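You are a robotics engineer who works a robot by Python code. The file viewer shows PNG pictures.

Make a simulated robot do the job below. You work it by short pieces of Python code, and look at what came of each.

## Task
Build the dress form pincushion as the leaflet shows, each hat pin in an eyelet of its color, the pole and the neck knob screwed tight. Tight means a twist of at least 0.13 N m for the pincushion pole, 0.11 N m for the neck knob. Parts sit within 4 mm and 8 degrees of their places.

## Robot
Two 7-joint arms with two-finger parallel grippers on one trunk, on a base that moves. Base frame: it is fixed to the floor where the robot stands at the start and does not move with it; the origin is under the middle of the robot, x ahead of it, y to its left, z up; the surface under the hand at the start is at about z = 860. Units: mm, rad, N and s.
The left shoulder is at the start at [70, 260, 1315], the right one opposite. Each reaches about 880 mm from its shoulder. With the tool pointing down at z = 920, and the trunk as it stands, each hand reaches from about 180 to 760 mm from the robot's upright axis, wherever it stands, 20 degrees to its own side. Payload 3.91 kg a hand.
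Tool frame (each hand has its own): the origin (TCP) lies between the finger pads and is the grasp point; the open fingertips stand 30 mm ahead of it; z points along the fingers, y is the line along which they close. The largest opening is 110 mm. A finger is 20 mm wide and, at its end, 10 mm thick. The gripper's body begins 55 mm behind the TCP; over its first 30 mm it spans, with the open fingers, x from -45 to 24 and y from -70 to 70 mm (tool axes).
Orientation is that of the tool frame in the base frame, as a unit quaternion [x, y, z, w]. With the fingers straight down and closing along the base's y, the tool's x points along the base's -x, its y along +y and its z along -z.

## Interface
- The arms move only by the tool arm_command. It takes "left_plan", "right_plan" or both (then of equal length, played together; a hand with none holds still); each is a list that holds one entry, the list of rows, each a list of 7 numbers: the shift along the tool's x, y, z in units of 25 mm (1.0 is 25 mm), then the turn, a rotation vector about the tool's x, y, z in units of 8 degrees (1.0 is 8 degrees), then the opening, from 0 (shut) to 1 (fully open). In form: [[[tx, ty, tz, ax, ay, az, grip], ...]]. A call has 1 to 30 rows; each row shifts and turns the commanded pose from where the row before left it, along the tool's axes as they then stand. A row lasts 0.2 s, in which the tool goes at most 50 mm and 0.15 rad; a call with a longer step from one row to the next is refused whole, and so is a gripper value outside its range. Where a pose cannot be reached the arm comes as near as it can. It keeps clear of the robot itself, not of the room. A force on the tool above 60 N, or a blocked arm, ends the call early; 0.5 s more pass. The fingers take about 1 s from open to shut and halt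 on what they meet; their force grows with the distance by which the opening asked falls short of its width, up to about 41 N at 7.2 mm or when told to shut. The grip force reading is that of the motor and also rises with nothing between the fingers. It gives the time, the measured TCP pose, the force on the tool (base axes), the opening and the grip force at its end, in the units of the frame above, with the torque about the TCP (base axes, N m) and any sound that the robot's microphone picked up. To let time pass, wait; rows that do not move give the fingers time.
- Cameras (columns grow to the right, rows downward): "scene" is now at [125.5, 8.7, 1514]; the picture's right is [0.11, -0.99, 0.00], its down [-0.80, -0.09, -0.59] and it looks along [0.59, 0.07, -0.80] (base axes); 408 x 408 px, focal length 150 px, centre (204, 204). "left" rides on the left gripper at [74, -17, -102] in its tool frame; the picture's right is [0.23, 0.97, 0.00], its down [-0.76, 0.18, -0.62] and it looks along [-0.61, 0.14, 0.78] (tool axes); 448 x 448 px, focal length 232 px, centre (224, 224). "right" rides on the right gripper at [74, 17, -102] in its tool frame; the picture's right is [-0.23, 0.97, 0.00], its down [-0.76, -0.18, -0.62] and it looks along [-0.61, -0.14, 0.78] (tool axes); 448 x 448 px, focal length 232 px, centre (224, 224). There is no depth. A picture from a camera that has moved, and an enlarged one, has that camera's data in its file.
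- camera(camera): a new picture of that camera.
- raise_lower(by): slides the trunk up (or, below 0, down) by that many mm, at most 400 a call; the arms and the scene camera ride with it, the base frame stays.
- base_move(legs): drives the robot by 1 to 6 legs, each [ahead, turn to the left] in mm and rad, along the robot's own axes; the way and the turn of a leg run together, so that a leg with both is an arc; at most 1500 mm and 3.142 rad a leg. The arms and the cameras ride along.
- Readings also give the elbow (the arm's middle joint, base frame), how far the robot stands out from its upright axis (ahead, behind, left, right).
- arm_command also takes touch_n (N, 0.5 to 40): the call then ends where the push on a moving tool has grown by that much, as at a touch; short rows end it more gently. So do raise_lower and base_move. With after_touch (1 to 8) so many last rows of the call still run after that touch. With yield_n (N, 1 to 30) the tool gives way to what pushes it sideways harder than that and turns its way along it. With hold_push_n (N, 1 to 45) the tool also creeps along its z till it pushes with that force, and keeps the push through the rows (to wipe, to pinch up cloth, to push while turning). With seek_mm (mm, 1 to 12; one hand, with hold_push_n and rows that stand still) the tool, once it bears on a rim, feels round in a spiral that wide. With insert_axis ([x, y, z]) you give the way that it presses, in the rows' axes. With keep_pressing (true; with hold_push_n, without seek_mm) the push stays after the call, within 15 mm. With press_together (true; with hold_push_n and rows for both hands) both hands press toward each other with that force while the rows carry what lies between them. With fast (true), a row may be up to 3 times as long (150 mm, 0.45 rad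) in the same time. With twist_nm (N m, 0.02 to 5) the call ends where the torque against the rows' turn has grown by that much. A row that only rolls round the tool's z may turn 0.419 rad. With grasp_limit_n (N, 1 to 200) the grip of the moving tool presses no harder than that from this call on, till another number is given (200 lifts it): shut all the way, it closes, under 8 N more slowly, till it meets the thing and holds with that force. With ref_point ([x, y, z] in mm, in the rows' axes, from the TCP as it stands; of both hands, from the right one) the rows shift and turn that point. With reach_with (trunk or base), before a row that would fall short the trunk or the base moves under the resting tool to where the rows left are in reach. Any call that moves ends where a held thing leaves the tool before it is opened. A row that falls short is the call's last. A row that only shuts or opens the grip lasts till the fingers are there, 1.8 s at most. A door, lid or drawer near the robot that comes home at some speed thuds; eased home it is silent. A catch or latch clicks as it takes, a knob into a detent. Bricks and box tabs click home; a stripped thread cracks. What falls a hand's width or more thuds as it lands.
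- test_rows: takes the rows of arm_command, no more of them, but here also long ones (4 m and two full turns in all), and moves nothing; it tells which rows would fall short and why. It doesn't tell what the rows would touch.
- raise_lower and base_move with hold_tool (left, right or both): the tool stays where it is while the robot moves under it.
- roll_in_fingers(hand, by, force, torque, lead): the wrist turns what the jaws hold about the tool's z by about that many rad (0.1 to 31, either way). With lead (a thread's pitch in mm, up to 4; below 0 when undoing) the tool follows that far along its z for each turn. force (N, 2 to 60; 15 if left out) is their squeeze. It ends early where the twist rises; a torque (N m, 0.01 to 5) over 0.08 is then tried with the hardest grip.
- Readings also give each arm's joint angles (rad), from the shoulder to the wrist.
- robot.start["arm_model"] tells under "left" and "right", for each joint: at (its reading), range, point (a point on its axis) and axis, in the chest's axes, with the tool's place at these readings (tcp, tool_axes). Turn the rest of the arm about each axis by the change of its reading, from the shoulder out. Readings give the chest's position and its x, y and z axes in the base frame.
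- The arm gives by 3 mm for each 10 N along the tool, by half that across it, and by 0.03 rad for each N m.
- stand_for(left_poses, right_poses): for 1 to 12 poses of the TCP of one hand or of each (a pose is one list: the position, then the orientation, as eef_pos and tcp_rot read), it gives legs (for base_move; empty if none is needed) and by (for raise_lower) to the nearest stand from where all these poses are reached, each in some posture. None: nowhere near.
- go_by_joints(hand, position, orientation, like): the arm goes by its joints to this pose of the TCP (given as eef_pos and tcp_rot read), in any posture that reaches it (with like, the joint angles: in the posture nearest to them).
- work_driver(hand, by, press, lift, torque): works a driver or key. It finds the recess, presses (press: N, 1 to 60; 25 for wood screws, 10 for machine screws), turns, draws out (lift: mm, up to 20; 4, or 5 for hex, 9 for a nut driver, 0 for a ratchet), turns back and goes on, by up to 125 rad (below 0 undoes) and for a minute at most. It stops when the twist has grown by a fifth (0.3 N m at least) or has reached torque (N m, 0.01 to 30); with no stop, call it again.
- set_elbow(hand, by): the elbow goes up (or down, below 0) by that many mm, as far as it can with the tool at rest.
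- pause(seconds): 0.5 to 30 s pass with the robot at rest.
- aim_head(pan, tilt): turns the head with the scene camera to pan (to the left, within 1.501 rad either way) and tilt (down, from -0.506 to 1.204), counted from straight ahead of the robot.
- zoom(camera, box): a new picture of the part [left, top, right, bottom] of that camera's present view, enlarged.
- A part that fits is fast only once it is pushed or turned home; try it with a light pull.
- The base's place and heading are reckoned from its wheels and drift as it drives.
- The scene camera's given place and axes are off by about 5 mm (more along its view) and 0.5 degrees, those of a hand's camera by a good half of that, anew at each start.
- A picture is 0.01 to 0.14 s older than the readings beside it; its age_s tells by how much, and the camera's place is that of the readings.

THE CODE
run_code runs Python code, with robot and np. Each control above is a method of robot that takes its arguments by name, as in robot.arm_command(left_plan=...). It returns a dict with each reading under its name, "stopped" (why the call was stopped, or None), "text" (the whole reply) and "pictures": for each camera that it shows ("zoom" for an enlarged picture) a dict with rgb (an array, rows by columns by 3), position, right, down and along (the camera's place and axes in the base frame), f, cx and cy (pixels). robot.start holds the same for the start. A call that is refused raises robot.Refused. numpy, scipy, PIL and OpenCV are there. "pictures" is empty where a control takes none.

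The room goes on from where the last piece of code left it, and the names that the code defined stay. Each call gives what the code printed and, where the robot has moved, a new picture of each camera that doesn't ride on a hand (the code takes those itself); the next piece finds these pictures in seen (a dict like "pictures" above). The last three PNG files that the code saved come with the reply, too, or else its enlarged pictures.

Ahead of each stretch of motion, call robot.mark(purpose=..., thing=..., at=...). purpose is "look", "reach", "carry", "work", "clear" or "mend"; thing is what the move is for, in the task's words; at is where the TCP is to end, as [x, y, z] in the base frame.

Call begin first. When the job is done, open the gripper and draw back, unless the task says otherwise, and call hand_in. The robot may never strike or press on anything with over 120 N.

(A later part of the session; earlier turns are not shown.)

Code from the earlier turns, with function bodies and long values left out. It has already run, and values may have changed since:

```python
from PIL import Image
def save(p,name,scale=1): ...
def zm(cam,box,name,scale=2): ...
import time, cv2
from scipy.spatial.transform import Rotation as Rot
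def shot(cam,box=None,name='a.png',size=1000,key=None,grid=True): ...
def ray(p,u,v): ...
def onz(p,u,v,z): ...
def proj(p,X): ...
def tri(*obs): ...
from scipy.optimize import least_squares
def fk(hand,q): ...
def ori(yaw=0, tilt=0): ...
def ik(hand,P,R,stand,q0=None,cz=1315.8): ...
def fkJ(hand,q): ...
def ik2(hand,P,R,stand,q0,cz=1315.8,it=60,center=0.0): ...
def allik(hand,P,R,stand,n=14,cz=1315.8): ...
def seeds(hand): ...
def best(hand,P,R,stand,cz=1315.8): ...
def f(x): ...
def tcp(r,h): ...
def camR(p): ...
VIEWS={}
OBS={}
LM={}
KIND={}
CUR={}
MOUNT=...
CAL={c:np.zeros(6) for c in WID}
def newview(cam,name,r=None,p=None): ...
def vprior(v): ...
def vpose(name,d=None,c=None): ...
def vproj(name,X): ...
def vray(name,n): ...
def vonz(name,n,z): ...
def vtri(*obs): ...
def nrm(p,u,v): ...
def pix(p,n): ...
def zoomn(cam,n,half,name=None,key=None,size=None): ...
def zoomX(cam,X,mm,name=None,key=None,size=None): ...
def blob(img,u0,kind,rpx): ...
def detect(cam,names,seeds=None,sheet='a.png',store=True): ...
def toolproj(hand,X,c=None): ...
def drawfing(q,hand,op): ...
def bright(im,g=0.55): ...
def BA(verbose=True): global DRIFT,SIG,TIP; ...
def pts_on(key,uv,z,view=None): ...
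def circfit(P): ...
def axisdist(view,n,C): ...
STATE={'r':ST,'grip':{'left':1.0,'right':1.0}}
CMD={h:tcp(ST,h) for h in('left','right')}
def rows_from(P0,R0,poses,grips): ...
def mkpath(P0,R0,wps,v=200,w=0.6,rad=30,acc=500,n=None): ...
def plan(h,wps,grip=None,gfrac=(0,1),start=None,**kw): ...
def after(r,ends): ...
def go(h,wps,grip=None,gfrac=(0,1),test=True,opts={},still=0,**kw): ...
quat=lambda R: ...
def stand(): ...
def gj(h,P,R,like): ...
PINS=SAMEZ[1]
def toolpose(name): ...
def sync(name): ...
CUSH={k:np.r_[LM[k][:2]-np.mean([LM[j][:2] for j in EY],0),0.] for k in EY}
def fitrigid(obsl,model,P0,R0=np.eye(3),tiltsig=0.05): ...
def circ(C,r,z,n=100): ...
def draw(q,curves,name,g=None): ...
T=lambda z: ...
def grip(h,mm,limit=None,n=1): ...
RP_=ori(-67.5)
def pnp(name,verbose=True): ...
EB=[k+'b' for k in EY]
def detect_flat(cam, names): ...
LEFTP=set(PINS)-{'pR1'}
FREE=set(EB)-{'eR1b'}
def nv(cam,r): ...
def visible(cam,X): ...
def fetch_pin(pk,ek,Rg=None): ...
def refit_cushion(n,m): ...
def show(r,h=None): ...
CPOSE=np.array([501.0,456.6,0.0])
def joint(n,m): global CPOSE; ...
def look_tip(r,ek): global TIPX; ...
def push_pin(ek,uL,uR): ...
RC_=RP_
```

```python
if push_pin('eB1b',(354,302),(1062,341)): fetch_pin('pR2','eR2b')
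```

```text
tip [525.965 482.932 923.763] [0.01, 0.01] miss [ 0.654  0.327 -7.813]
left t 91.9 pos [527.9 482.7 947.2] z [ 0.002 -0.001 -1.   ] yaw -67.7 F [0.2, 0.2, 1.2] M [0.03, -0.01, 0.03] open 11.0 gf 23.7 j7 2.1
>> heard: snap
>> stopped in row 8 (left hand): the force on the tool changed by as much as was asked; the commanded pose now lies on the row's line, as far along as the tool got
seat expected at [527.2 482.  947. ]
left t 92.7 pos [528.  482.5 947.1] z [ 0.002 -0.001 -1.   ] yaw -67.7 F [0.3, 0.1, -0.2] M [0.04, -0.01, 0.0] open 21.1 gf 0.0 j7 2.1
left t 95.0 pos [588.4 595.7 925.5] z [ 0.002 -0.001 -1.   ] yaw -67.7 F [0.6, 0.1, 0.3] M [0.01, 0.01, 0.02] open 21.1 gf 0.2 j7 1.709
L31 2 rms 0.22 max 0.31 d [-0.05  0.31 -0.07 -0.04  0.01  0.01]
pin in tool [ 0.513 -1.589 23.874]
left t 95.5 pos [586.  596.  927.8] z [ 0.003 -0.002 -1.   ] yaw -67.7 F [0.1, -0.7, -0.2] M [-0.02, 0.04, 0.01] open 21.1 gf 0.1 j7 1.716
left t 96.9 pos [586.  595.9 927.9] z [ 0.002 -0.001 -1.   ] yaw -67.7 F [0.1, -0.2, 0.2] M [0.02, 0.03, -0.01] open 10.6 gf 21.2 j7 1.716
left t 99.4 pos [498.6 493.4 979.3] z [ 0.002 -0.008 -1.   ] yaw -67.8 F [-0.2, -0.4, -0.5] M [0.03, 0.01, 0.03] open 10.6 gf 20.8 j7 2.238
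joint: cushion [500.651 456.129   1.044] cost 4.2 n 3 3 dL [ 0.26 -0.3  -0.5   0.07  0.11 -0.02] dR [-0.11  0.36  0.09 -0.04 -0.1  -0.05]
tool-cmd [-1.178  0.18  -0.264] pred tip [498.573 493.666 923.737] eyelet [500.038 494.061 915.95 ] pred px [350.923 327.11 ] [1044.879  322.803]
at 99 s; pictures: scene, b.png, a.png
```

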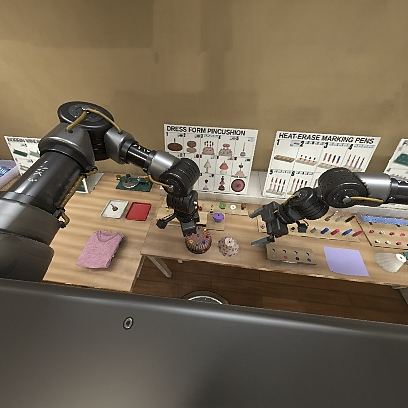

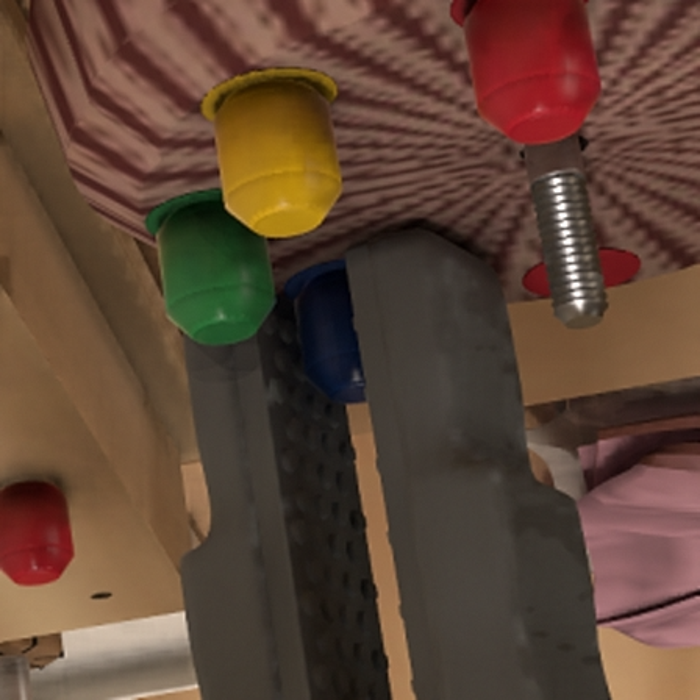

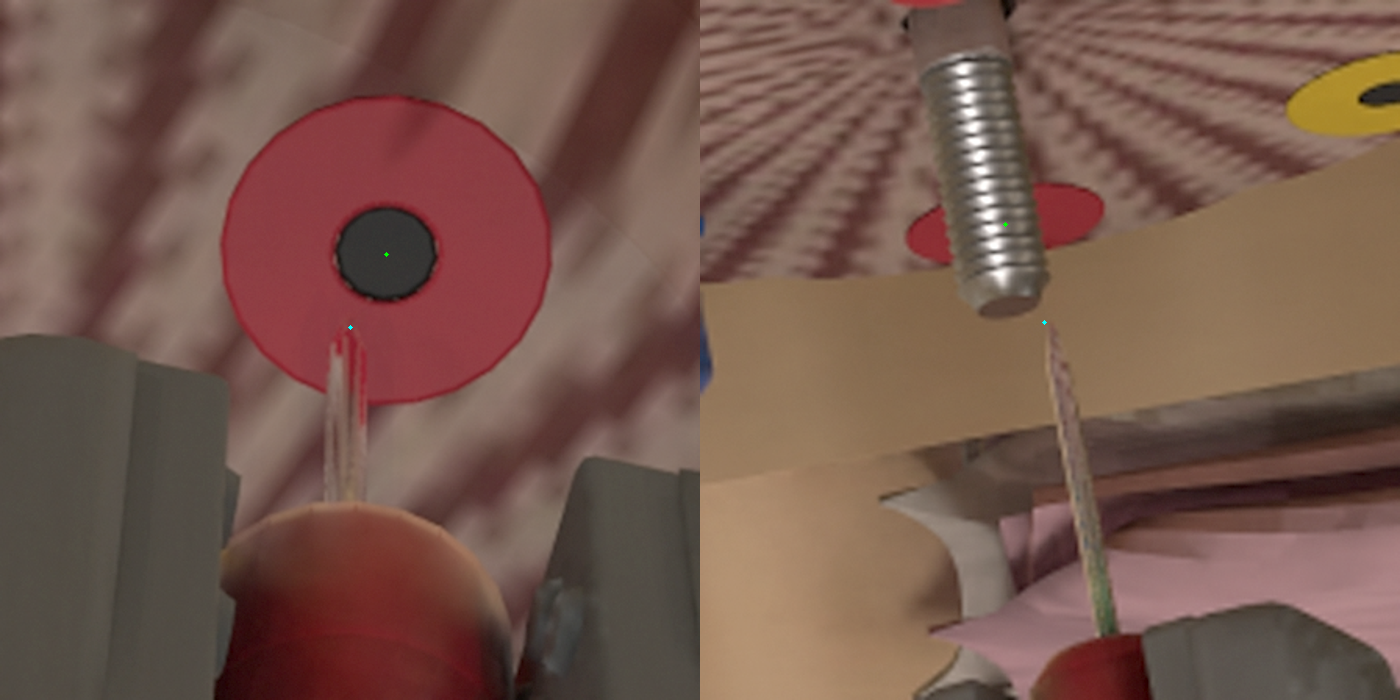

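```python
if push_pin('eR2b',(348,326),(1050,322)): fetch_pin('pY2','eY2b',ori(-15))
```

```text
tip [498.325 493.654 923.778] [0.11, 0.11] miss [ 1.713  0.407 -7.828]
left t 101.8 pos [499.2 493.5 947.9] z [ 0.008 -0.003 -1.   ] yaw -68.0 F [-0.8, 0.6, 0.2] M [0.04, 0.05, -0.02] open 10.6 gf 21.6 j7 2.19
>> heard: snap
>> stopped in row 8 (left hand): the force on the tool changed by as much as was asked; the commanded pose now lies on the row's line, as far along as the tool got
seat expected at [500.2 494.5 947.9]
left t 102.4 pos [499.4 493.3 947.8] z [ 0.008 -0.003 -1.   ] yaw -68.0 F [-0.2, 0.3, -0.1] M [0.02, 0.05, 0.01] open 20.8 gf 0.1 j7 2.189
left t 105.4 pos [625.8 624.2 927.6] z [ 0.005 -0.005 -1.   ] yaw -15.2 F [0.1, -0.1, -0.1] M [0.0, -0.01, -0.01] open 20.8 gf 0.0 j7 2.428
pin in tool [ 0.827  1.314 24.828]
left t 105.8 pos [626.  625.6 927.6] z [ 0.005 -0.005 -1.   ] yaw -15.2 F [-0.5, 0.5, -0.8] M [-0.02, -0.01, 0.01] open 20.8 gf 0.0 j7 2.428
left t 107.2 pos [624.7 625.8 927.1] z [ 0.005 -0.005 -1.   ] yaw -15.2 F [-0.2, 0.1, 1.5] M [-0.03, -0.02, 0.01] open 10.8 gf 21.0 j7 2.426
left t 110.2 pos [471.6 483.7 980.1] z [ 0.003 -0.002 -1.   ] yaw -67.7 F [0.8, 0.9, -0.1] M [-0.01, -0.01, -0.01] open 10.8 gf 23.9 j7 2.358
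joint: cushion [500.601 456.176   2.427] cost 9.7 n 2 3 dL [ 1.28 -0.23  0.4   0.11  0.05 -0.01] dR [-0.34  0.53 -0.06  0.04 -0.04 -0.08]
tool-cmd [-0.312  1.12  -0.236] pred tip [473.236 483.512 923.765] eyelet [472.725 481.863 915.95 ] pred px [350.923 327.11 ] [1043.374  322.882]
at 110 s; pictures: scene, b.png, a.png
```

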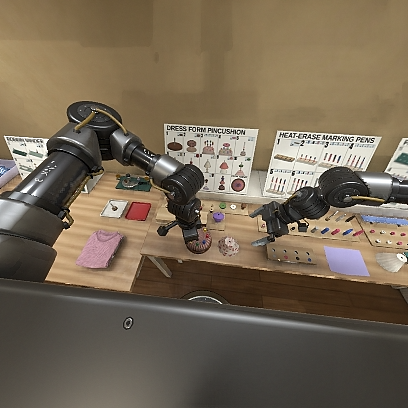

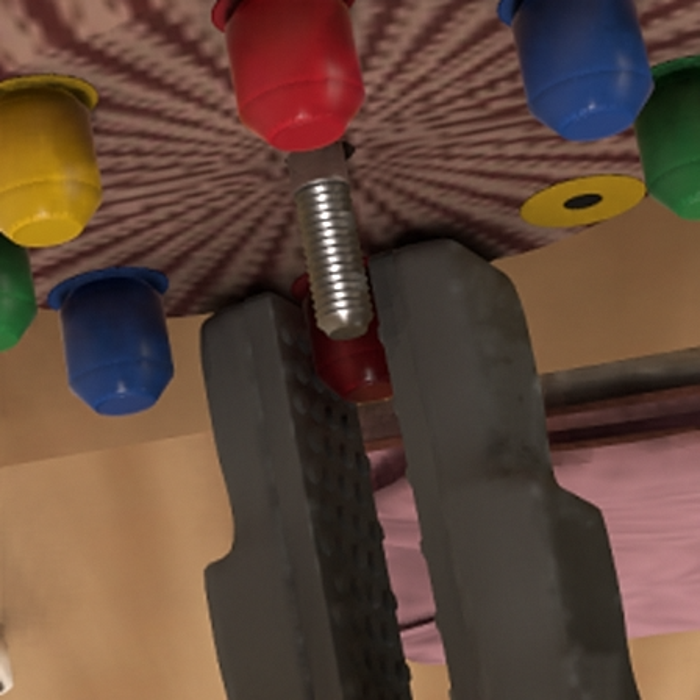

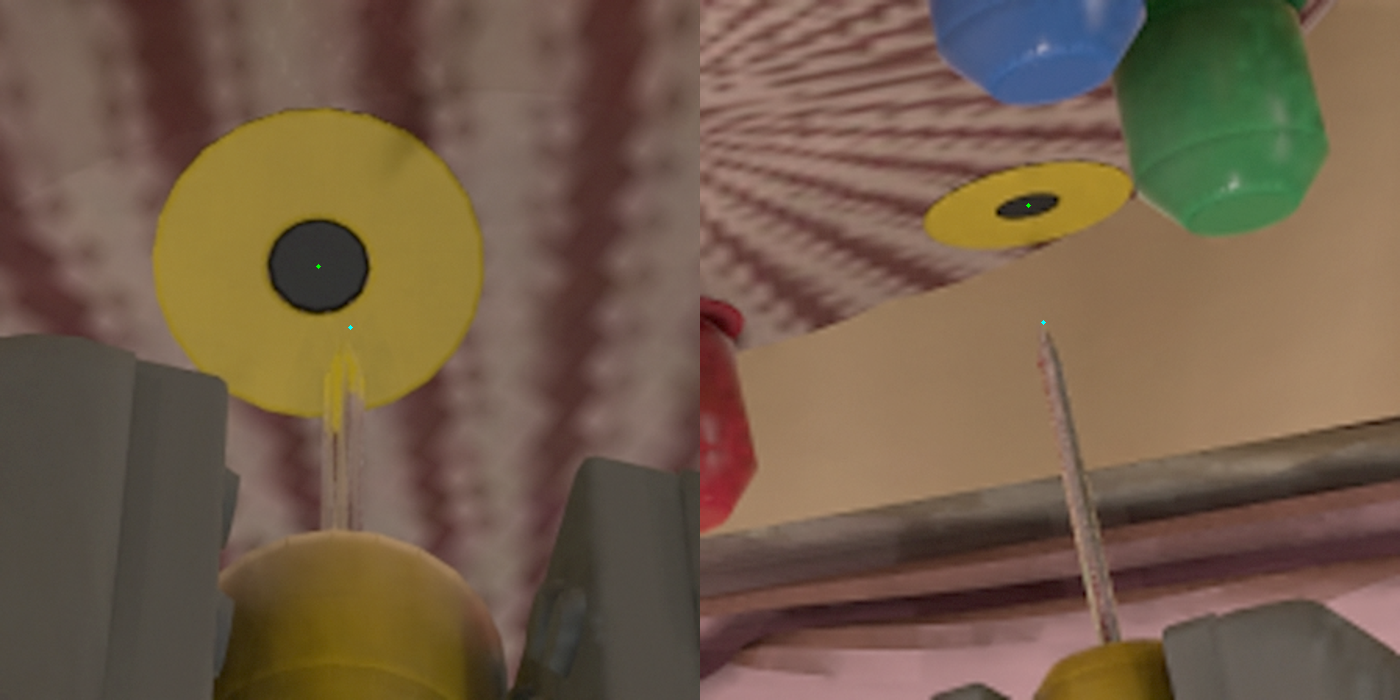

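```python
ok=push_pin('eY2b',(345,339),(1045,328)); print(ok)
r=STATE['r']; n=nv('left',r); s=newview('scene','S40'); detect('scene',['sp1','sp2','bead','bod','skirt'],sheet=None); pnp(s)
def box(P,R,x,y,z):
    c=lambda i,j,k:P+R@np.array([x[i],y[j],z[k]])
    return [c(0,0,0),c(1,0,0),c(1,1,0),c(0,1,0),c(0,0,0),c(0,0,1),c(1,0,1),c(1,0,0),c(1,0,1),c(1,1,1),c(1,1,0),c(1,1,1),c(0,1,1),c(0,1,0),c(0,1,1),c(0,0,1)]
P,R=toolpose(n); q=zoomX('scene',P+[0,0,80],130,None,'zH',1000); draw(q,[box(P,R,(-45,24),(-70,70),(-55,-85))],'a.png',0.6)
q=zoomX('scene',[690,600,950],130,'c.png','zS3',1200)
for u in((75,545),(895,668)):
    t,Rm=MOUNT['left']; c=CAL['left']; o=t+Rm@c[:3]; d=Rm@Rot.from_rotvec(c[3:]).as_matrix()@np.r_[nrm('L2',*u),1]; print('rail corner',o+d*(-55-o[2])/d[2])
```

```text
tip [473.215 483.153 924.273] [0.01, 0.01] miss [-0.49  -1.289 -8.323]
left t 112.7 pos [472.3 482.7 948.6] z [ 0.003 -0.002 -1.   ] yaw -67.7 F [0.3, 0.5, 1.1] M [0.01, 0.01, 0.04] open 10.8 gf 24.1 j7 2.309
>> heard: snap
>> stopped in row 8 (left hand): the force on the tool changed by as much as was asked; the commanded pose now lies on the row's line, as far along as the tool got
seat expected at [472.6 482.3 947.4]
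True
S40 4 rms 0.10 max 0.15 d [-0.1   0.08 -0.01  0.04  0.11 -0.01]
rail corner [ 21.942 -55.317 -55.   ]
rail corner [ 22.472  54.245 -55.   ]
at 113 s; pictures: scene, b.png, a.png, c.png
```

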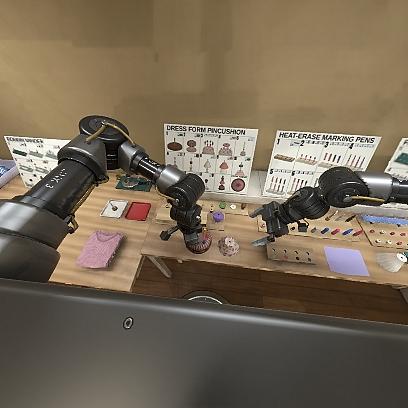

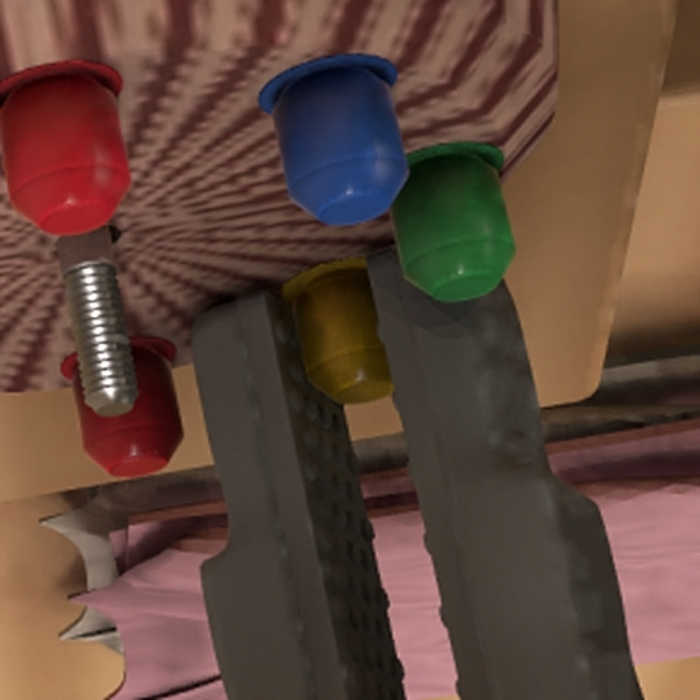

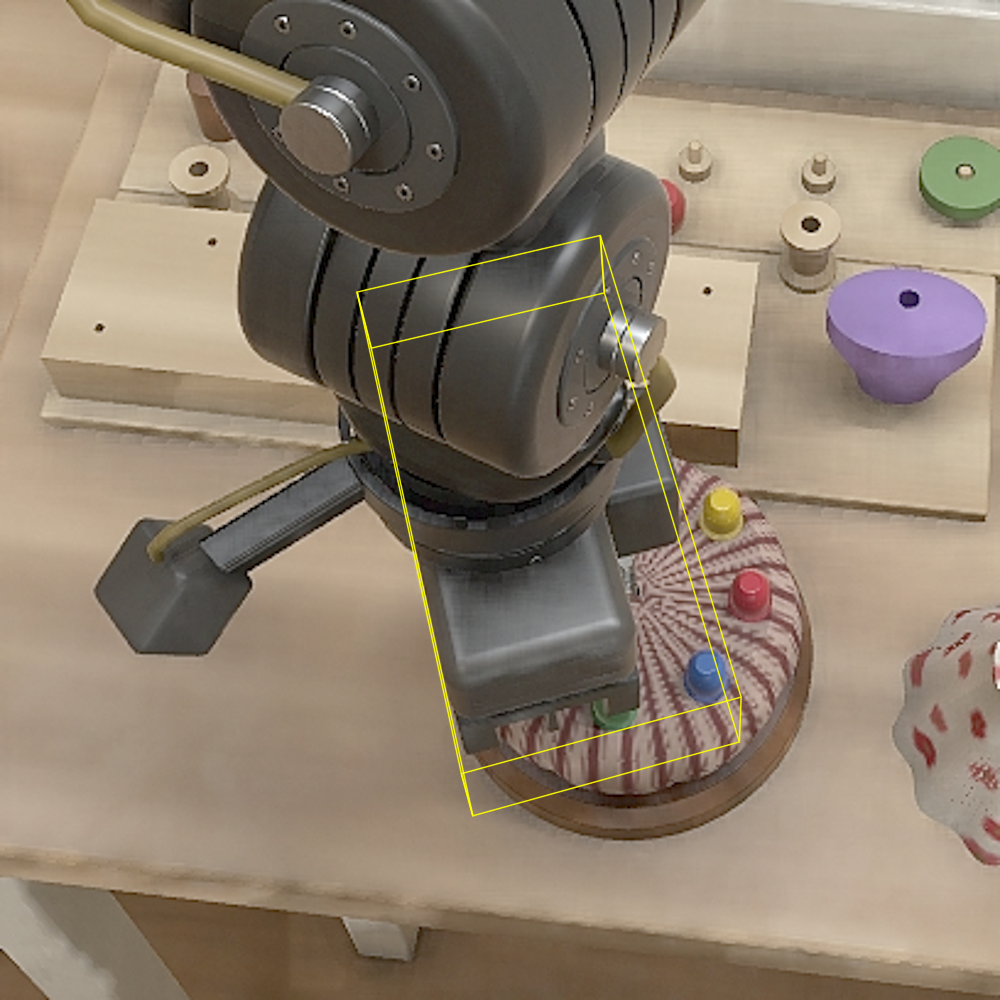

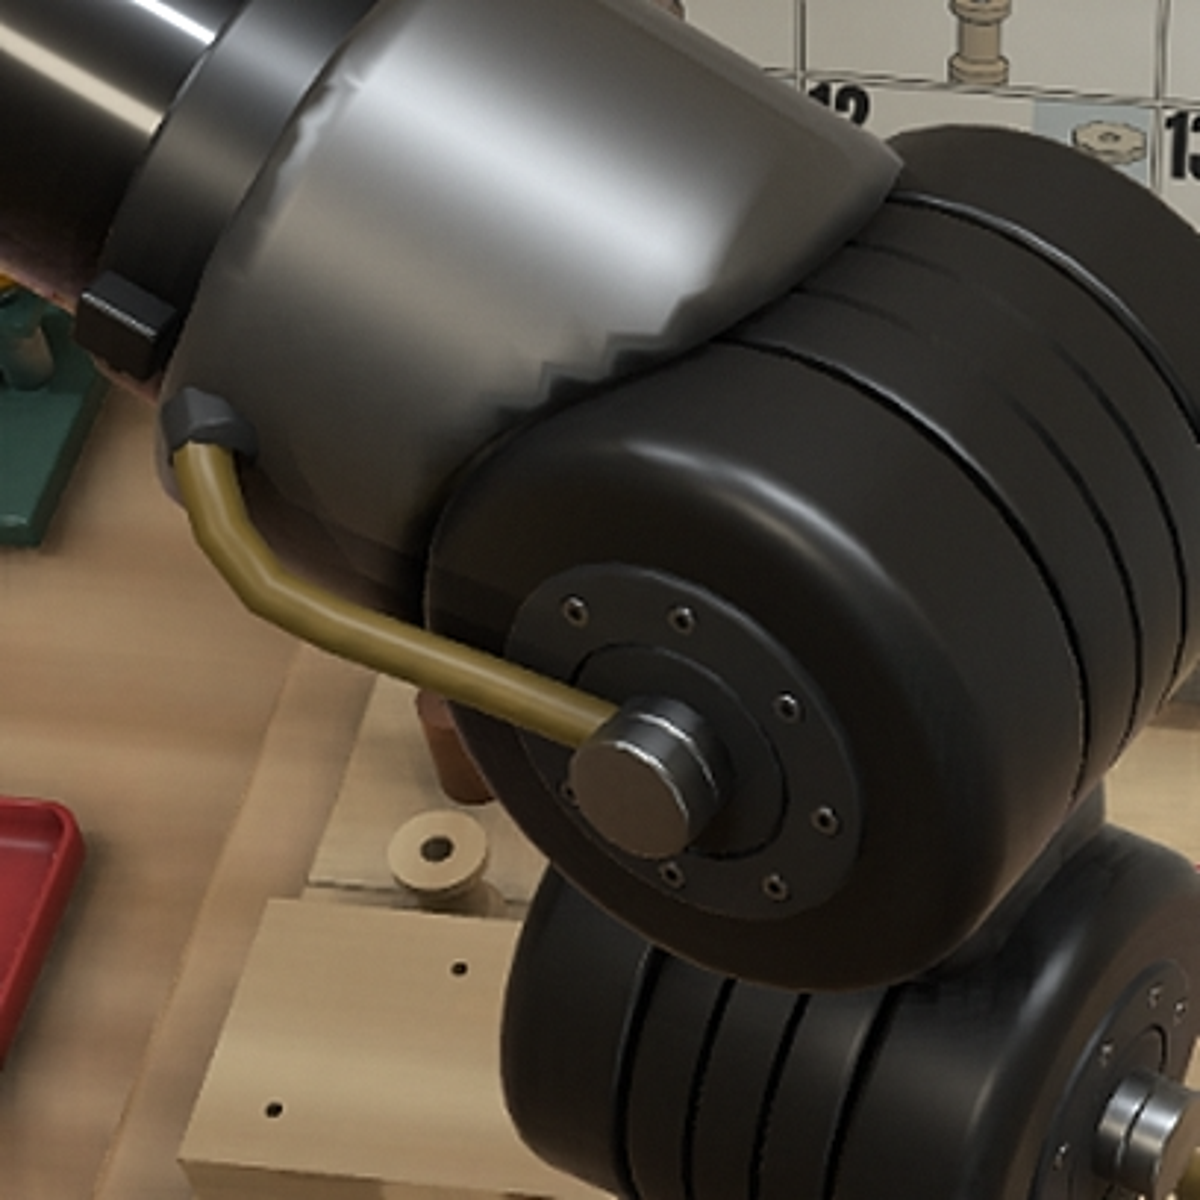

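```python
ro=vonz('S1',nrm('S1',381,216),884); print(ro)
P0=CMD['left'][0]
robot.mark(purpose='clear',thing='hat pin just set',at=[float(P0[0]),float(P0[1]),975])
grip('left',21,limit=200)
robot.mark(purpose='reach',thing='pink rosette',at=[float(ro[0]),float(ro[1]),906])
r=go('left',[([P0[0],P0[1],985],None),([ro[0]-10,ro[1],985],ori(-25)),([ro[0],ro[1],945],None)],grip=68/110,gfrac=(0.3,1),v=170,rad=20,acc=400)
n=nv('left',r); shot('left',None,'a.png',key='z',size=1000); zoomX('left',ro,45,'b.png','zL',1000)
m=nv('right',r); zoomX('right',[501,456,920],65,'c.png','zR',1000)
```

```text
[697.281 564.471 884.   ]
left t 113.5 pos [472.5 482.5 948.5] z [ 0.002 -0.004 -1.   ] yaw -67.7 F [-0.5, -0.2, -0.2] M [0.02, 0.0, -0.01] open 21.2 gf 0.1 j7 2.309
left t 116.1 pos [697.8 564.2 944.6] z [-0.001 -0.004 -1.   ] yaw -25.2 F [-0.4, 0.0, 0.1] M [0.0, -0.05, -0.01] open 67.5 gf 0.1 j7 2.194
at 116 s; pictures: scene, a.png, b.png, c.png
```

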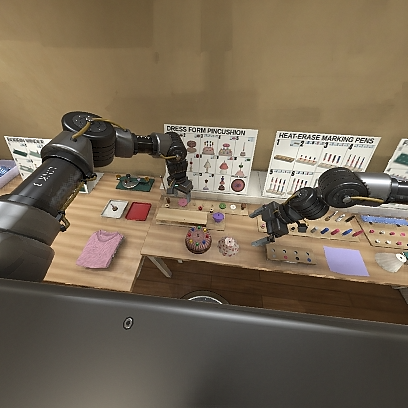

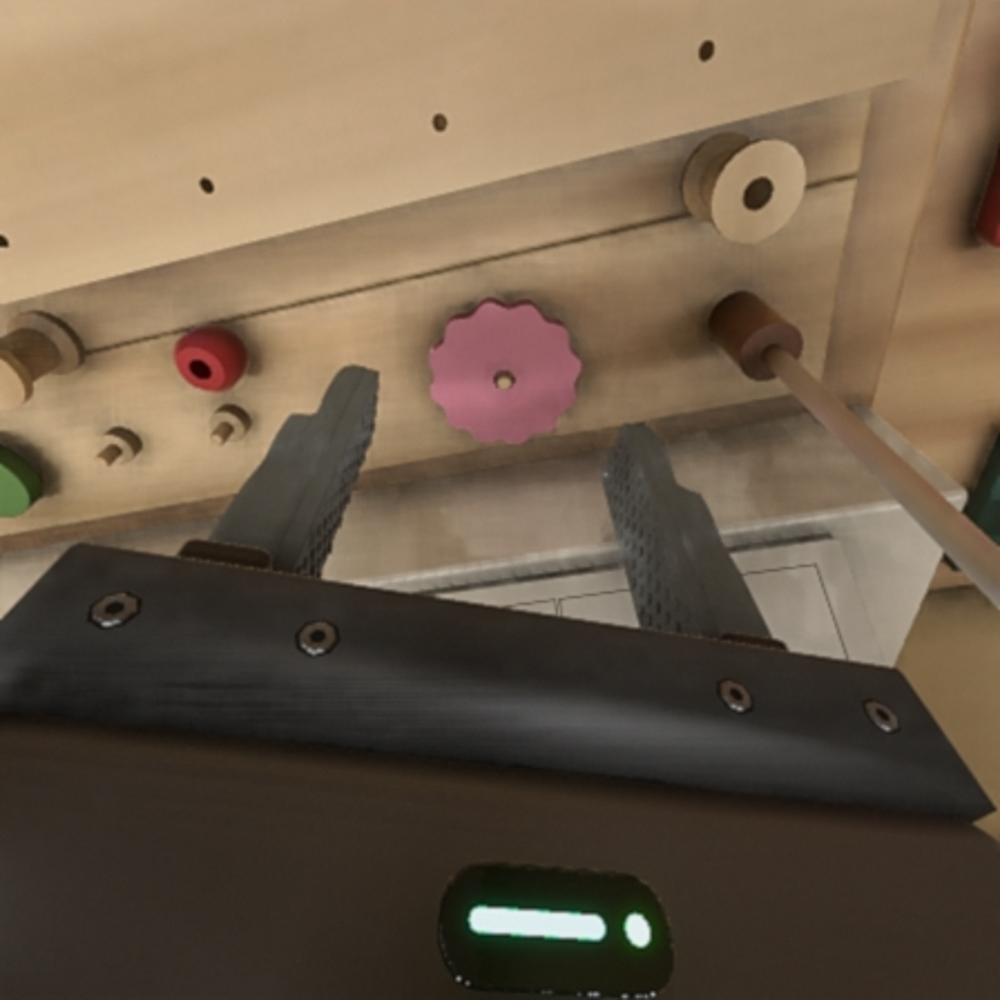

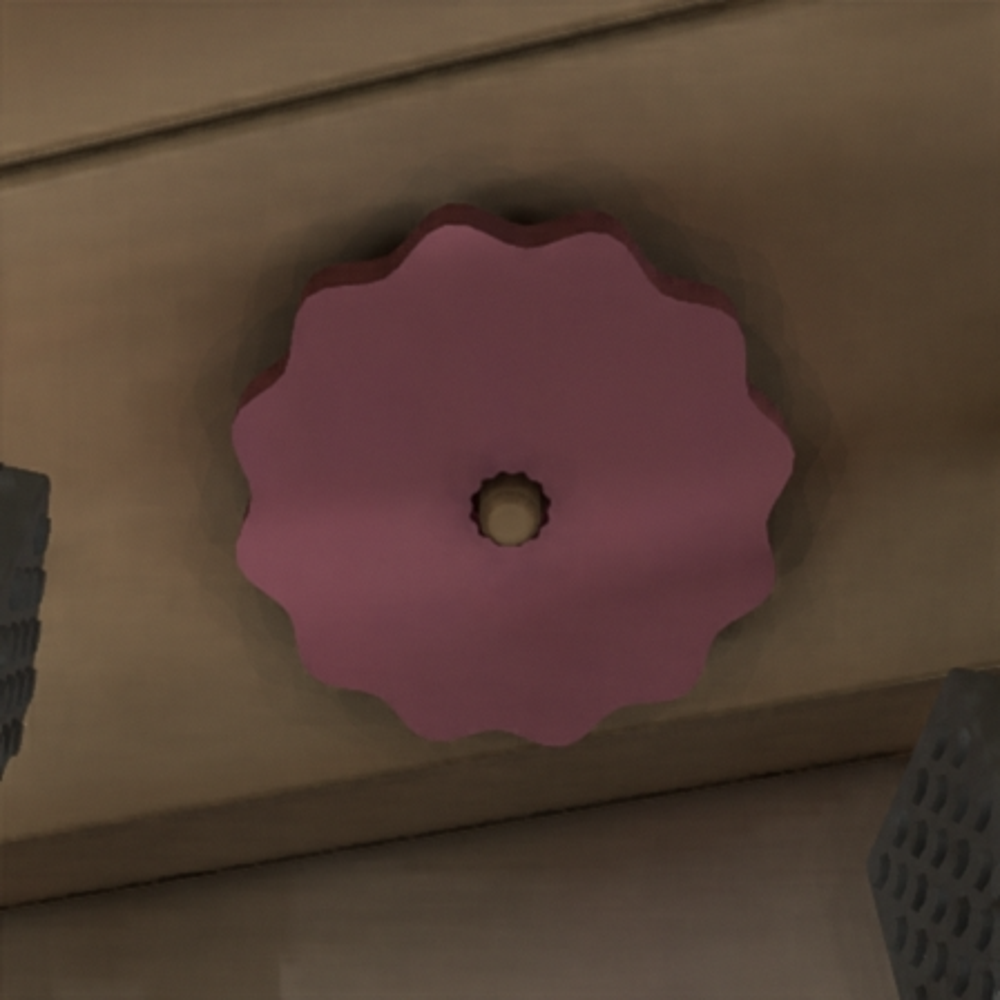

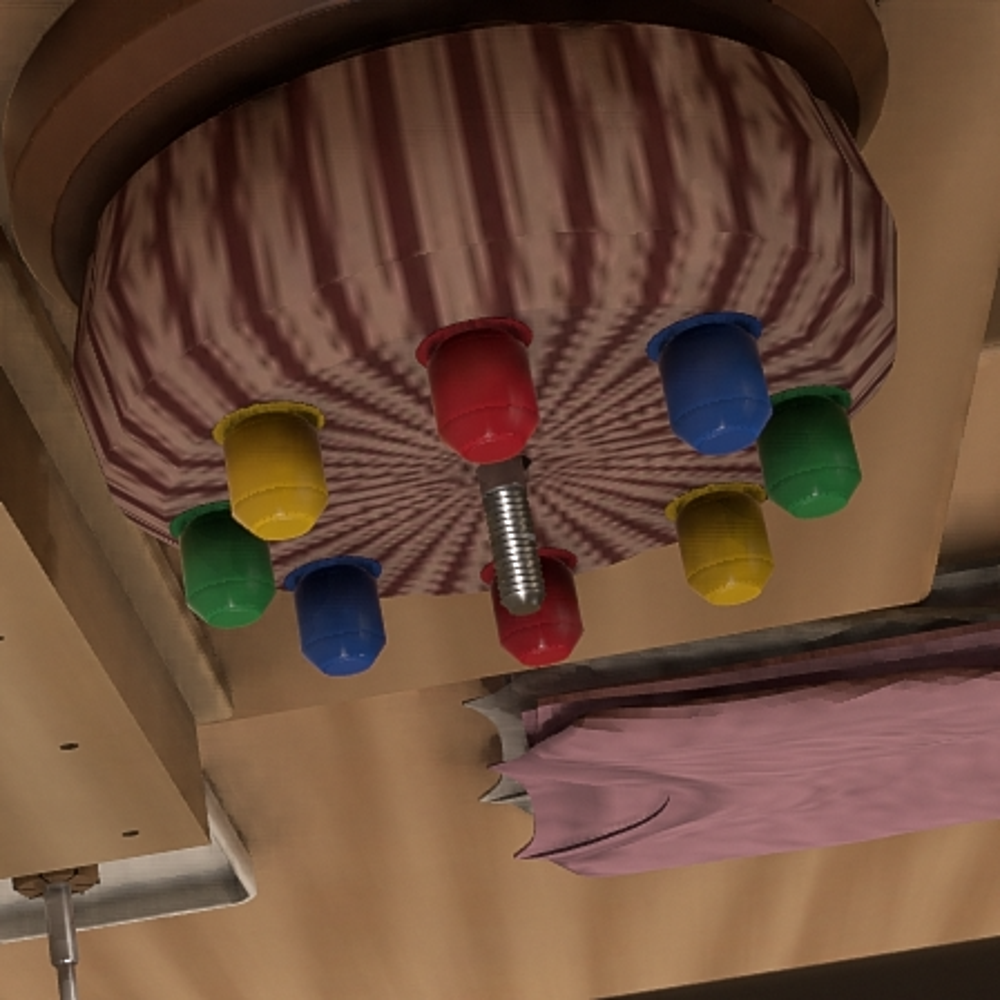

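```python
HOLES=[]
for k in PINS: LM['h'+k]=np.r_[LM[k][:2],896.1]; KIND['h'+k]=('hole',1.3); HOLES.append('h'+k)
n,m=CUR['left'],CUR['right']
detect('left',['hpY1','hpB2','hpY2','sp2','bead'],sheet='a.png'); pnp(n)
detect('right',['skirt','bod'],sheet=None); OBS[m]['stud']=nrm('zR',524,607); pnp(m)
zoomX('right',[690,590,890],60,'b.png','zR2',1000); zoomX('left',[704,647,900],50,'c.png','zP',1000)
tips=[(457,225),(612,234),(738,320),(793,456),(773,590),(688,694),(566,745),(432,738),(310,676),(238,560),(234,430),(303,297)]
for z in(880,882,884):
    Pp=pts_on('zL',tips,z); print(z,circfit(Pp),pts_on('zL',[(510.5,509)],z))
c=circfit(Pp)[0]; print((np.degrees(np.arctan2(Pp[:,1]-c[1],Pp[:,0]-c[0]))%30).round(1))
```

```text
L40 3 rms 0.15 max 0.18 d [-0.   -0.46 -0.27  0.14  0.06  0.04]
R41 3 rms 0.04 max 0.05 d [-0.33  0.23 -0.14 -0.1  -0.03 -0.02]
880 (array([699.363, 565.173]), np.float64(26.283714545743095), np.float64(0.30675050322671993)) [[699.41  565.139 880.   ]]
882 (array([698.44 , 565.366]), np.float64(25.96272320278139), np.float64(0.3030042954313714)) [[698.486 565.332 882.   ]]
884 (array([697.518, 565.559]), np.float64(25.641731859792948), np.float64(0.29925808766246575)) [[697.563 565.525 884.   ]]
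[28.1 29.2 29.8 29.3 29.5 29.6  0.4  0.4 30.  29.5  1.   0.4]
at 116 s; pictures: a.png, b.png, c.png
```

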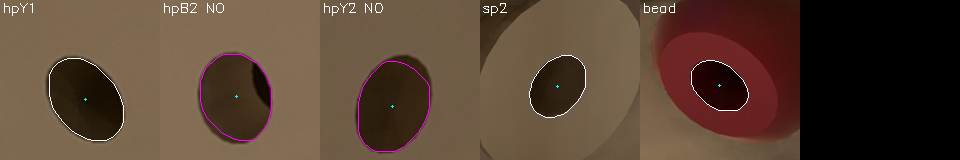

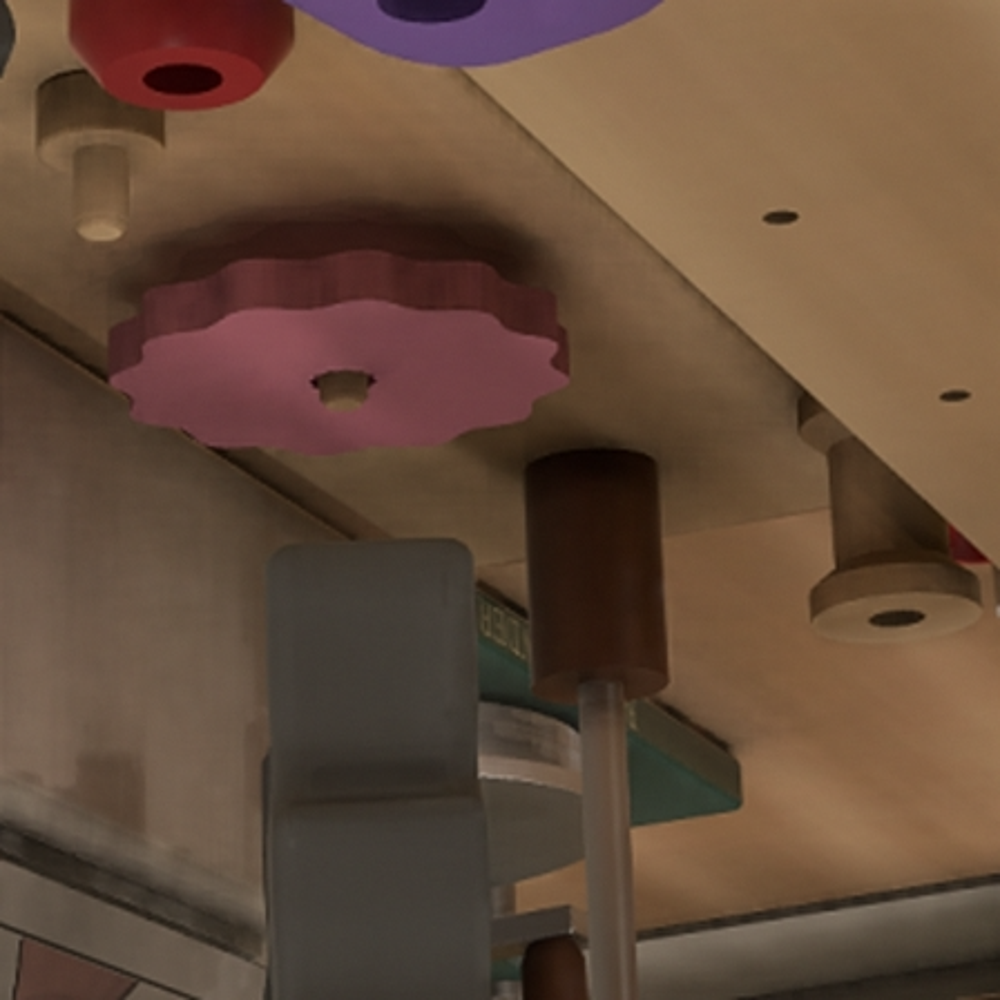

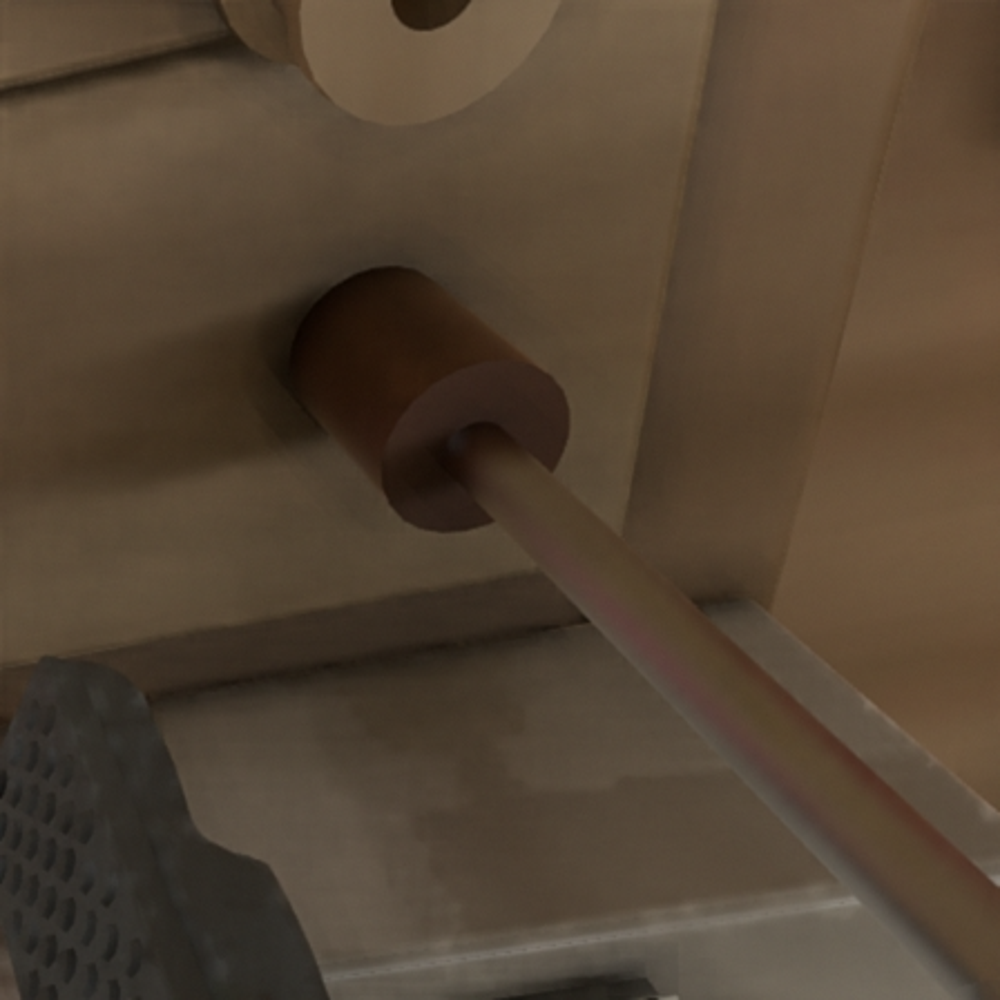

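```python
for k in HOLES: KIND[k]=('hole',1.9)
detect('left',['hpY1','hpB2','hpY2'],sheet=None); pnp(n)
for k,u in {'hpB2':(780,217),'hpY2':(955,396),'sp2':(896,618),'bead':(182,78)}.items(): OBS[m][k]=nrm('zR2',*u)
pnp(m)
RO,res=vtri((n,nrm('zL',510.5,509)),(m,nrm('zR2',343,380))); print('rosette',RO,res,circfit(pts_on('zL',tips,RO[2])))
FE,res=vtri((n,nrm('zP',476,447)),(m,nrm('zR2',600,682))); print('ferrule top',FE,res)
print('thick',axisdist(m,nrm('zR2',109,337),RO),axisdist(m,nrm('zR2',110,380),RO),'peg top',axisdist(m,nrm('zR2',344,404),RO))
print('ferrule',axisdist(m,nrm('zR2',526,468),FE),axisdist(m,nrm('zR2',531,683),FE),'rod',axisdist(m,nrm('zR2',585,900),FE),axisdist(m,nrm('zR2',634,900),FE))
print('rod L',axisdist(n,nrm('zP',965,1000),FE),axisdist(n,nrm('zP',1000,890),FE))
print('spool',axisdist(m,nrm('zR2',810,617),LM['sp2']),axisdist(m,nrm('zR2',810,590),LM['sp2']),axisdist(m,nrm('zR2',833,530),LM['sp2']))
o,d=vray('S1',nrm('S1',0,0)); print('tool',toolpose(n)[0],CMD['left'][0])
```

```text
L40 5 rms 0.15 max 0.22 d [ 0.08 -0.48 -0.3   0.14  0.05  0.01]
drop hpB2 27.76
drop hpY2 24.91
R41 5 rms 0.16 max 0.30 d [-0.34  0.41 -0.33 -0.03 -0.04  0.09]
rosette [699.082 565.264 880.606] [0.03, 0.03] (array([699.072, 565.289]), np.float64(26.18774733442799), np.float64(0.30384724199711854))
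ferrule top [699.274 645.413 897.036] [0.05, 0.05]
thick (26.0, 874.8) (25.9, 880.1) peg top (0.1, 883.6)
ferrule (8.4, 866.9) (8.9, 896.6) rod (3.2, 925.9) (3.0, 926.4)
rod L (2.8, 975.7) (2.6, 970.5)
spool (10.9, 896.6) (10.7, 893.1) (7.3, 885.2)
tool [697.229 564.098 944.847] [697.281 564.471 945.   ]
at 116 s; pictures: 507_zoom.png, 508_zoom.png, 509_zoom.png
```

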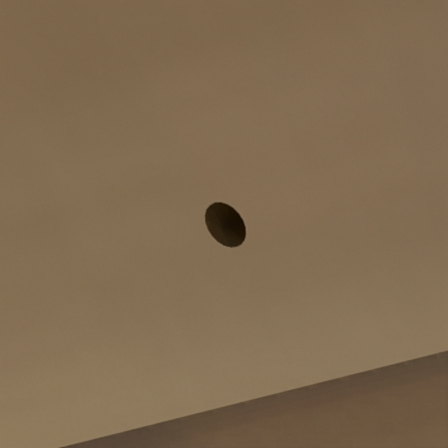

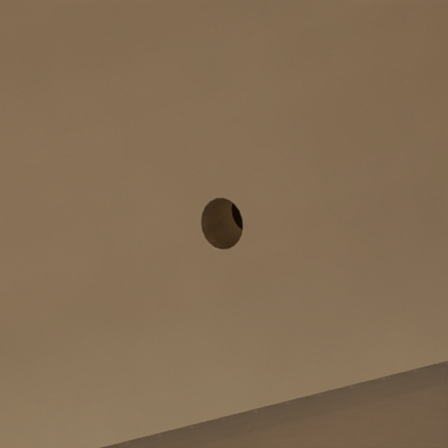

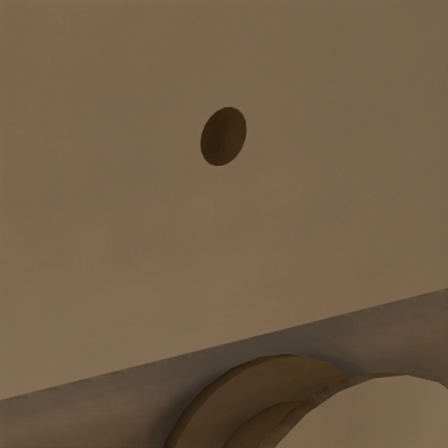

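```python
def blend(n,g=0.7):
    h=VIEWS[n]['cam']; Pa=toolpose(n)[0]; CMD[h]=(CMD[h][0]+g*(Pa-CMD[h][0]),CMD[h][1])
blend(CUR['left'])
r=go('left',[([RO[0],RO[1],925],ori(-15)),([RO[0],RO[1],906],None)],v=70,rad=8,acc=300)
n=nv('left',r); detect('left',['hpY1','hpB2','hpY2','sp2','bead'],sheet=None); pnp(n); P,R=toolpose(n); print('rosette in tool',R.T@(RO-P))
r=grip('left',0,limit=18)
zoomX('left',RO,45,'a.png','zL',800)
assert 47<r['left_opening']<54
S_=LM['stud']; robot.mark(purpose='carry',thing='pink rosette onto the stud',at=[float(S_[0]),float(S_[1]),961])
P0=CMD['left'][0]
r=go('left',[([P0[0],P0[1],945],None),([P0[0]-45,P0[1]-25,990],None),([S_[0],S_[1],990],ori(-72.6)),([S_[0],S_[1],974],None)],v=160,rad=18,acc=400)
n=nv('left',r); m=nv('right',r)
zoomX('left',[S_[0],S_[1],935],70,'b.png','zL',1100); zoomX('right',[S_[0],S_[1],935],45,'c.png','zR',1000)
```

```text
left t 117.2 pos [699.1 564.7 907. ] z [-0.003 -0.004 -1.   ] yaw -15.2 F [-1.0, -0.4, 0.1] M [0.0, 0.03, -0.05] open 67.5 gf 0.0 j7 2.304
L42 5 rms 0.17 max 0.22 d [-0.12 -0.65  0.23  0.12  0.08 -0.04]
rosette in tool [ 0.248  0.439 25.901]
left t 118.8 pos [698.9 564.3 906. ] z [ 0.008 -0.001 -1.   ] yaw -15.2 F [0.2, -0.1, -0.1] M [0.0, 0.0, 0.03] open 47.9 gf 15.5 j7 2.311
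left t 122.0 pos [500.9 457.6 974.4] z [ 0.004 -0.005 -1.   ] yaw -72.9 F [0.2, 0.0, -0.2] M [-0.01, 0.01, 0.03] open 47.9 gf 15.6 j7 2.173
at 122 s; pictures: scene, a.png, b.png, c.png
```

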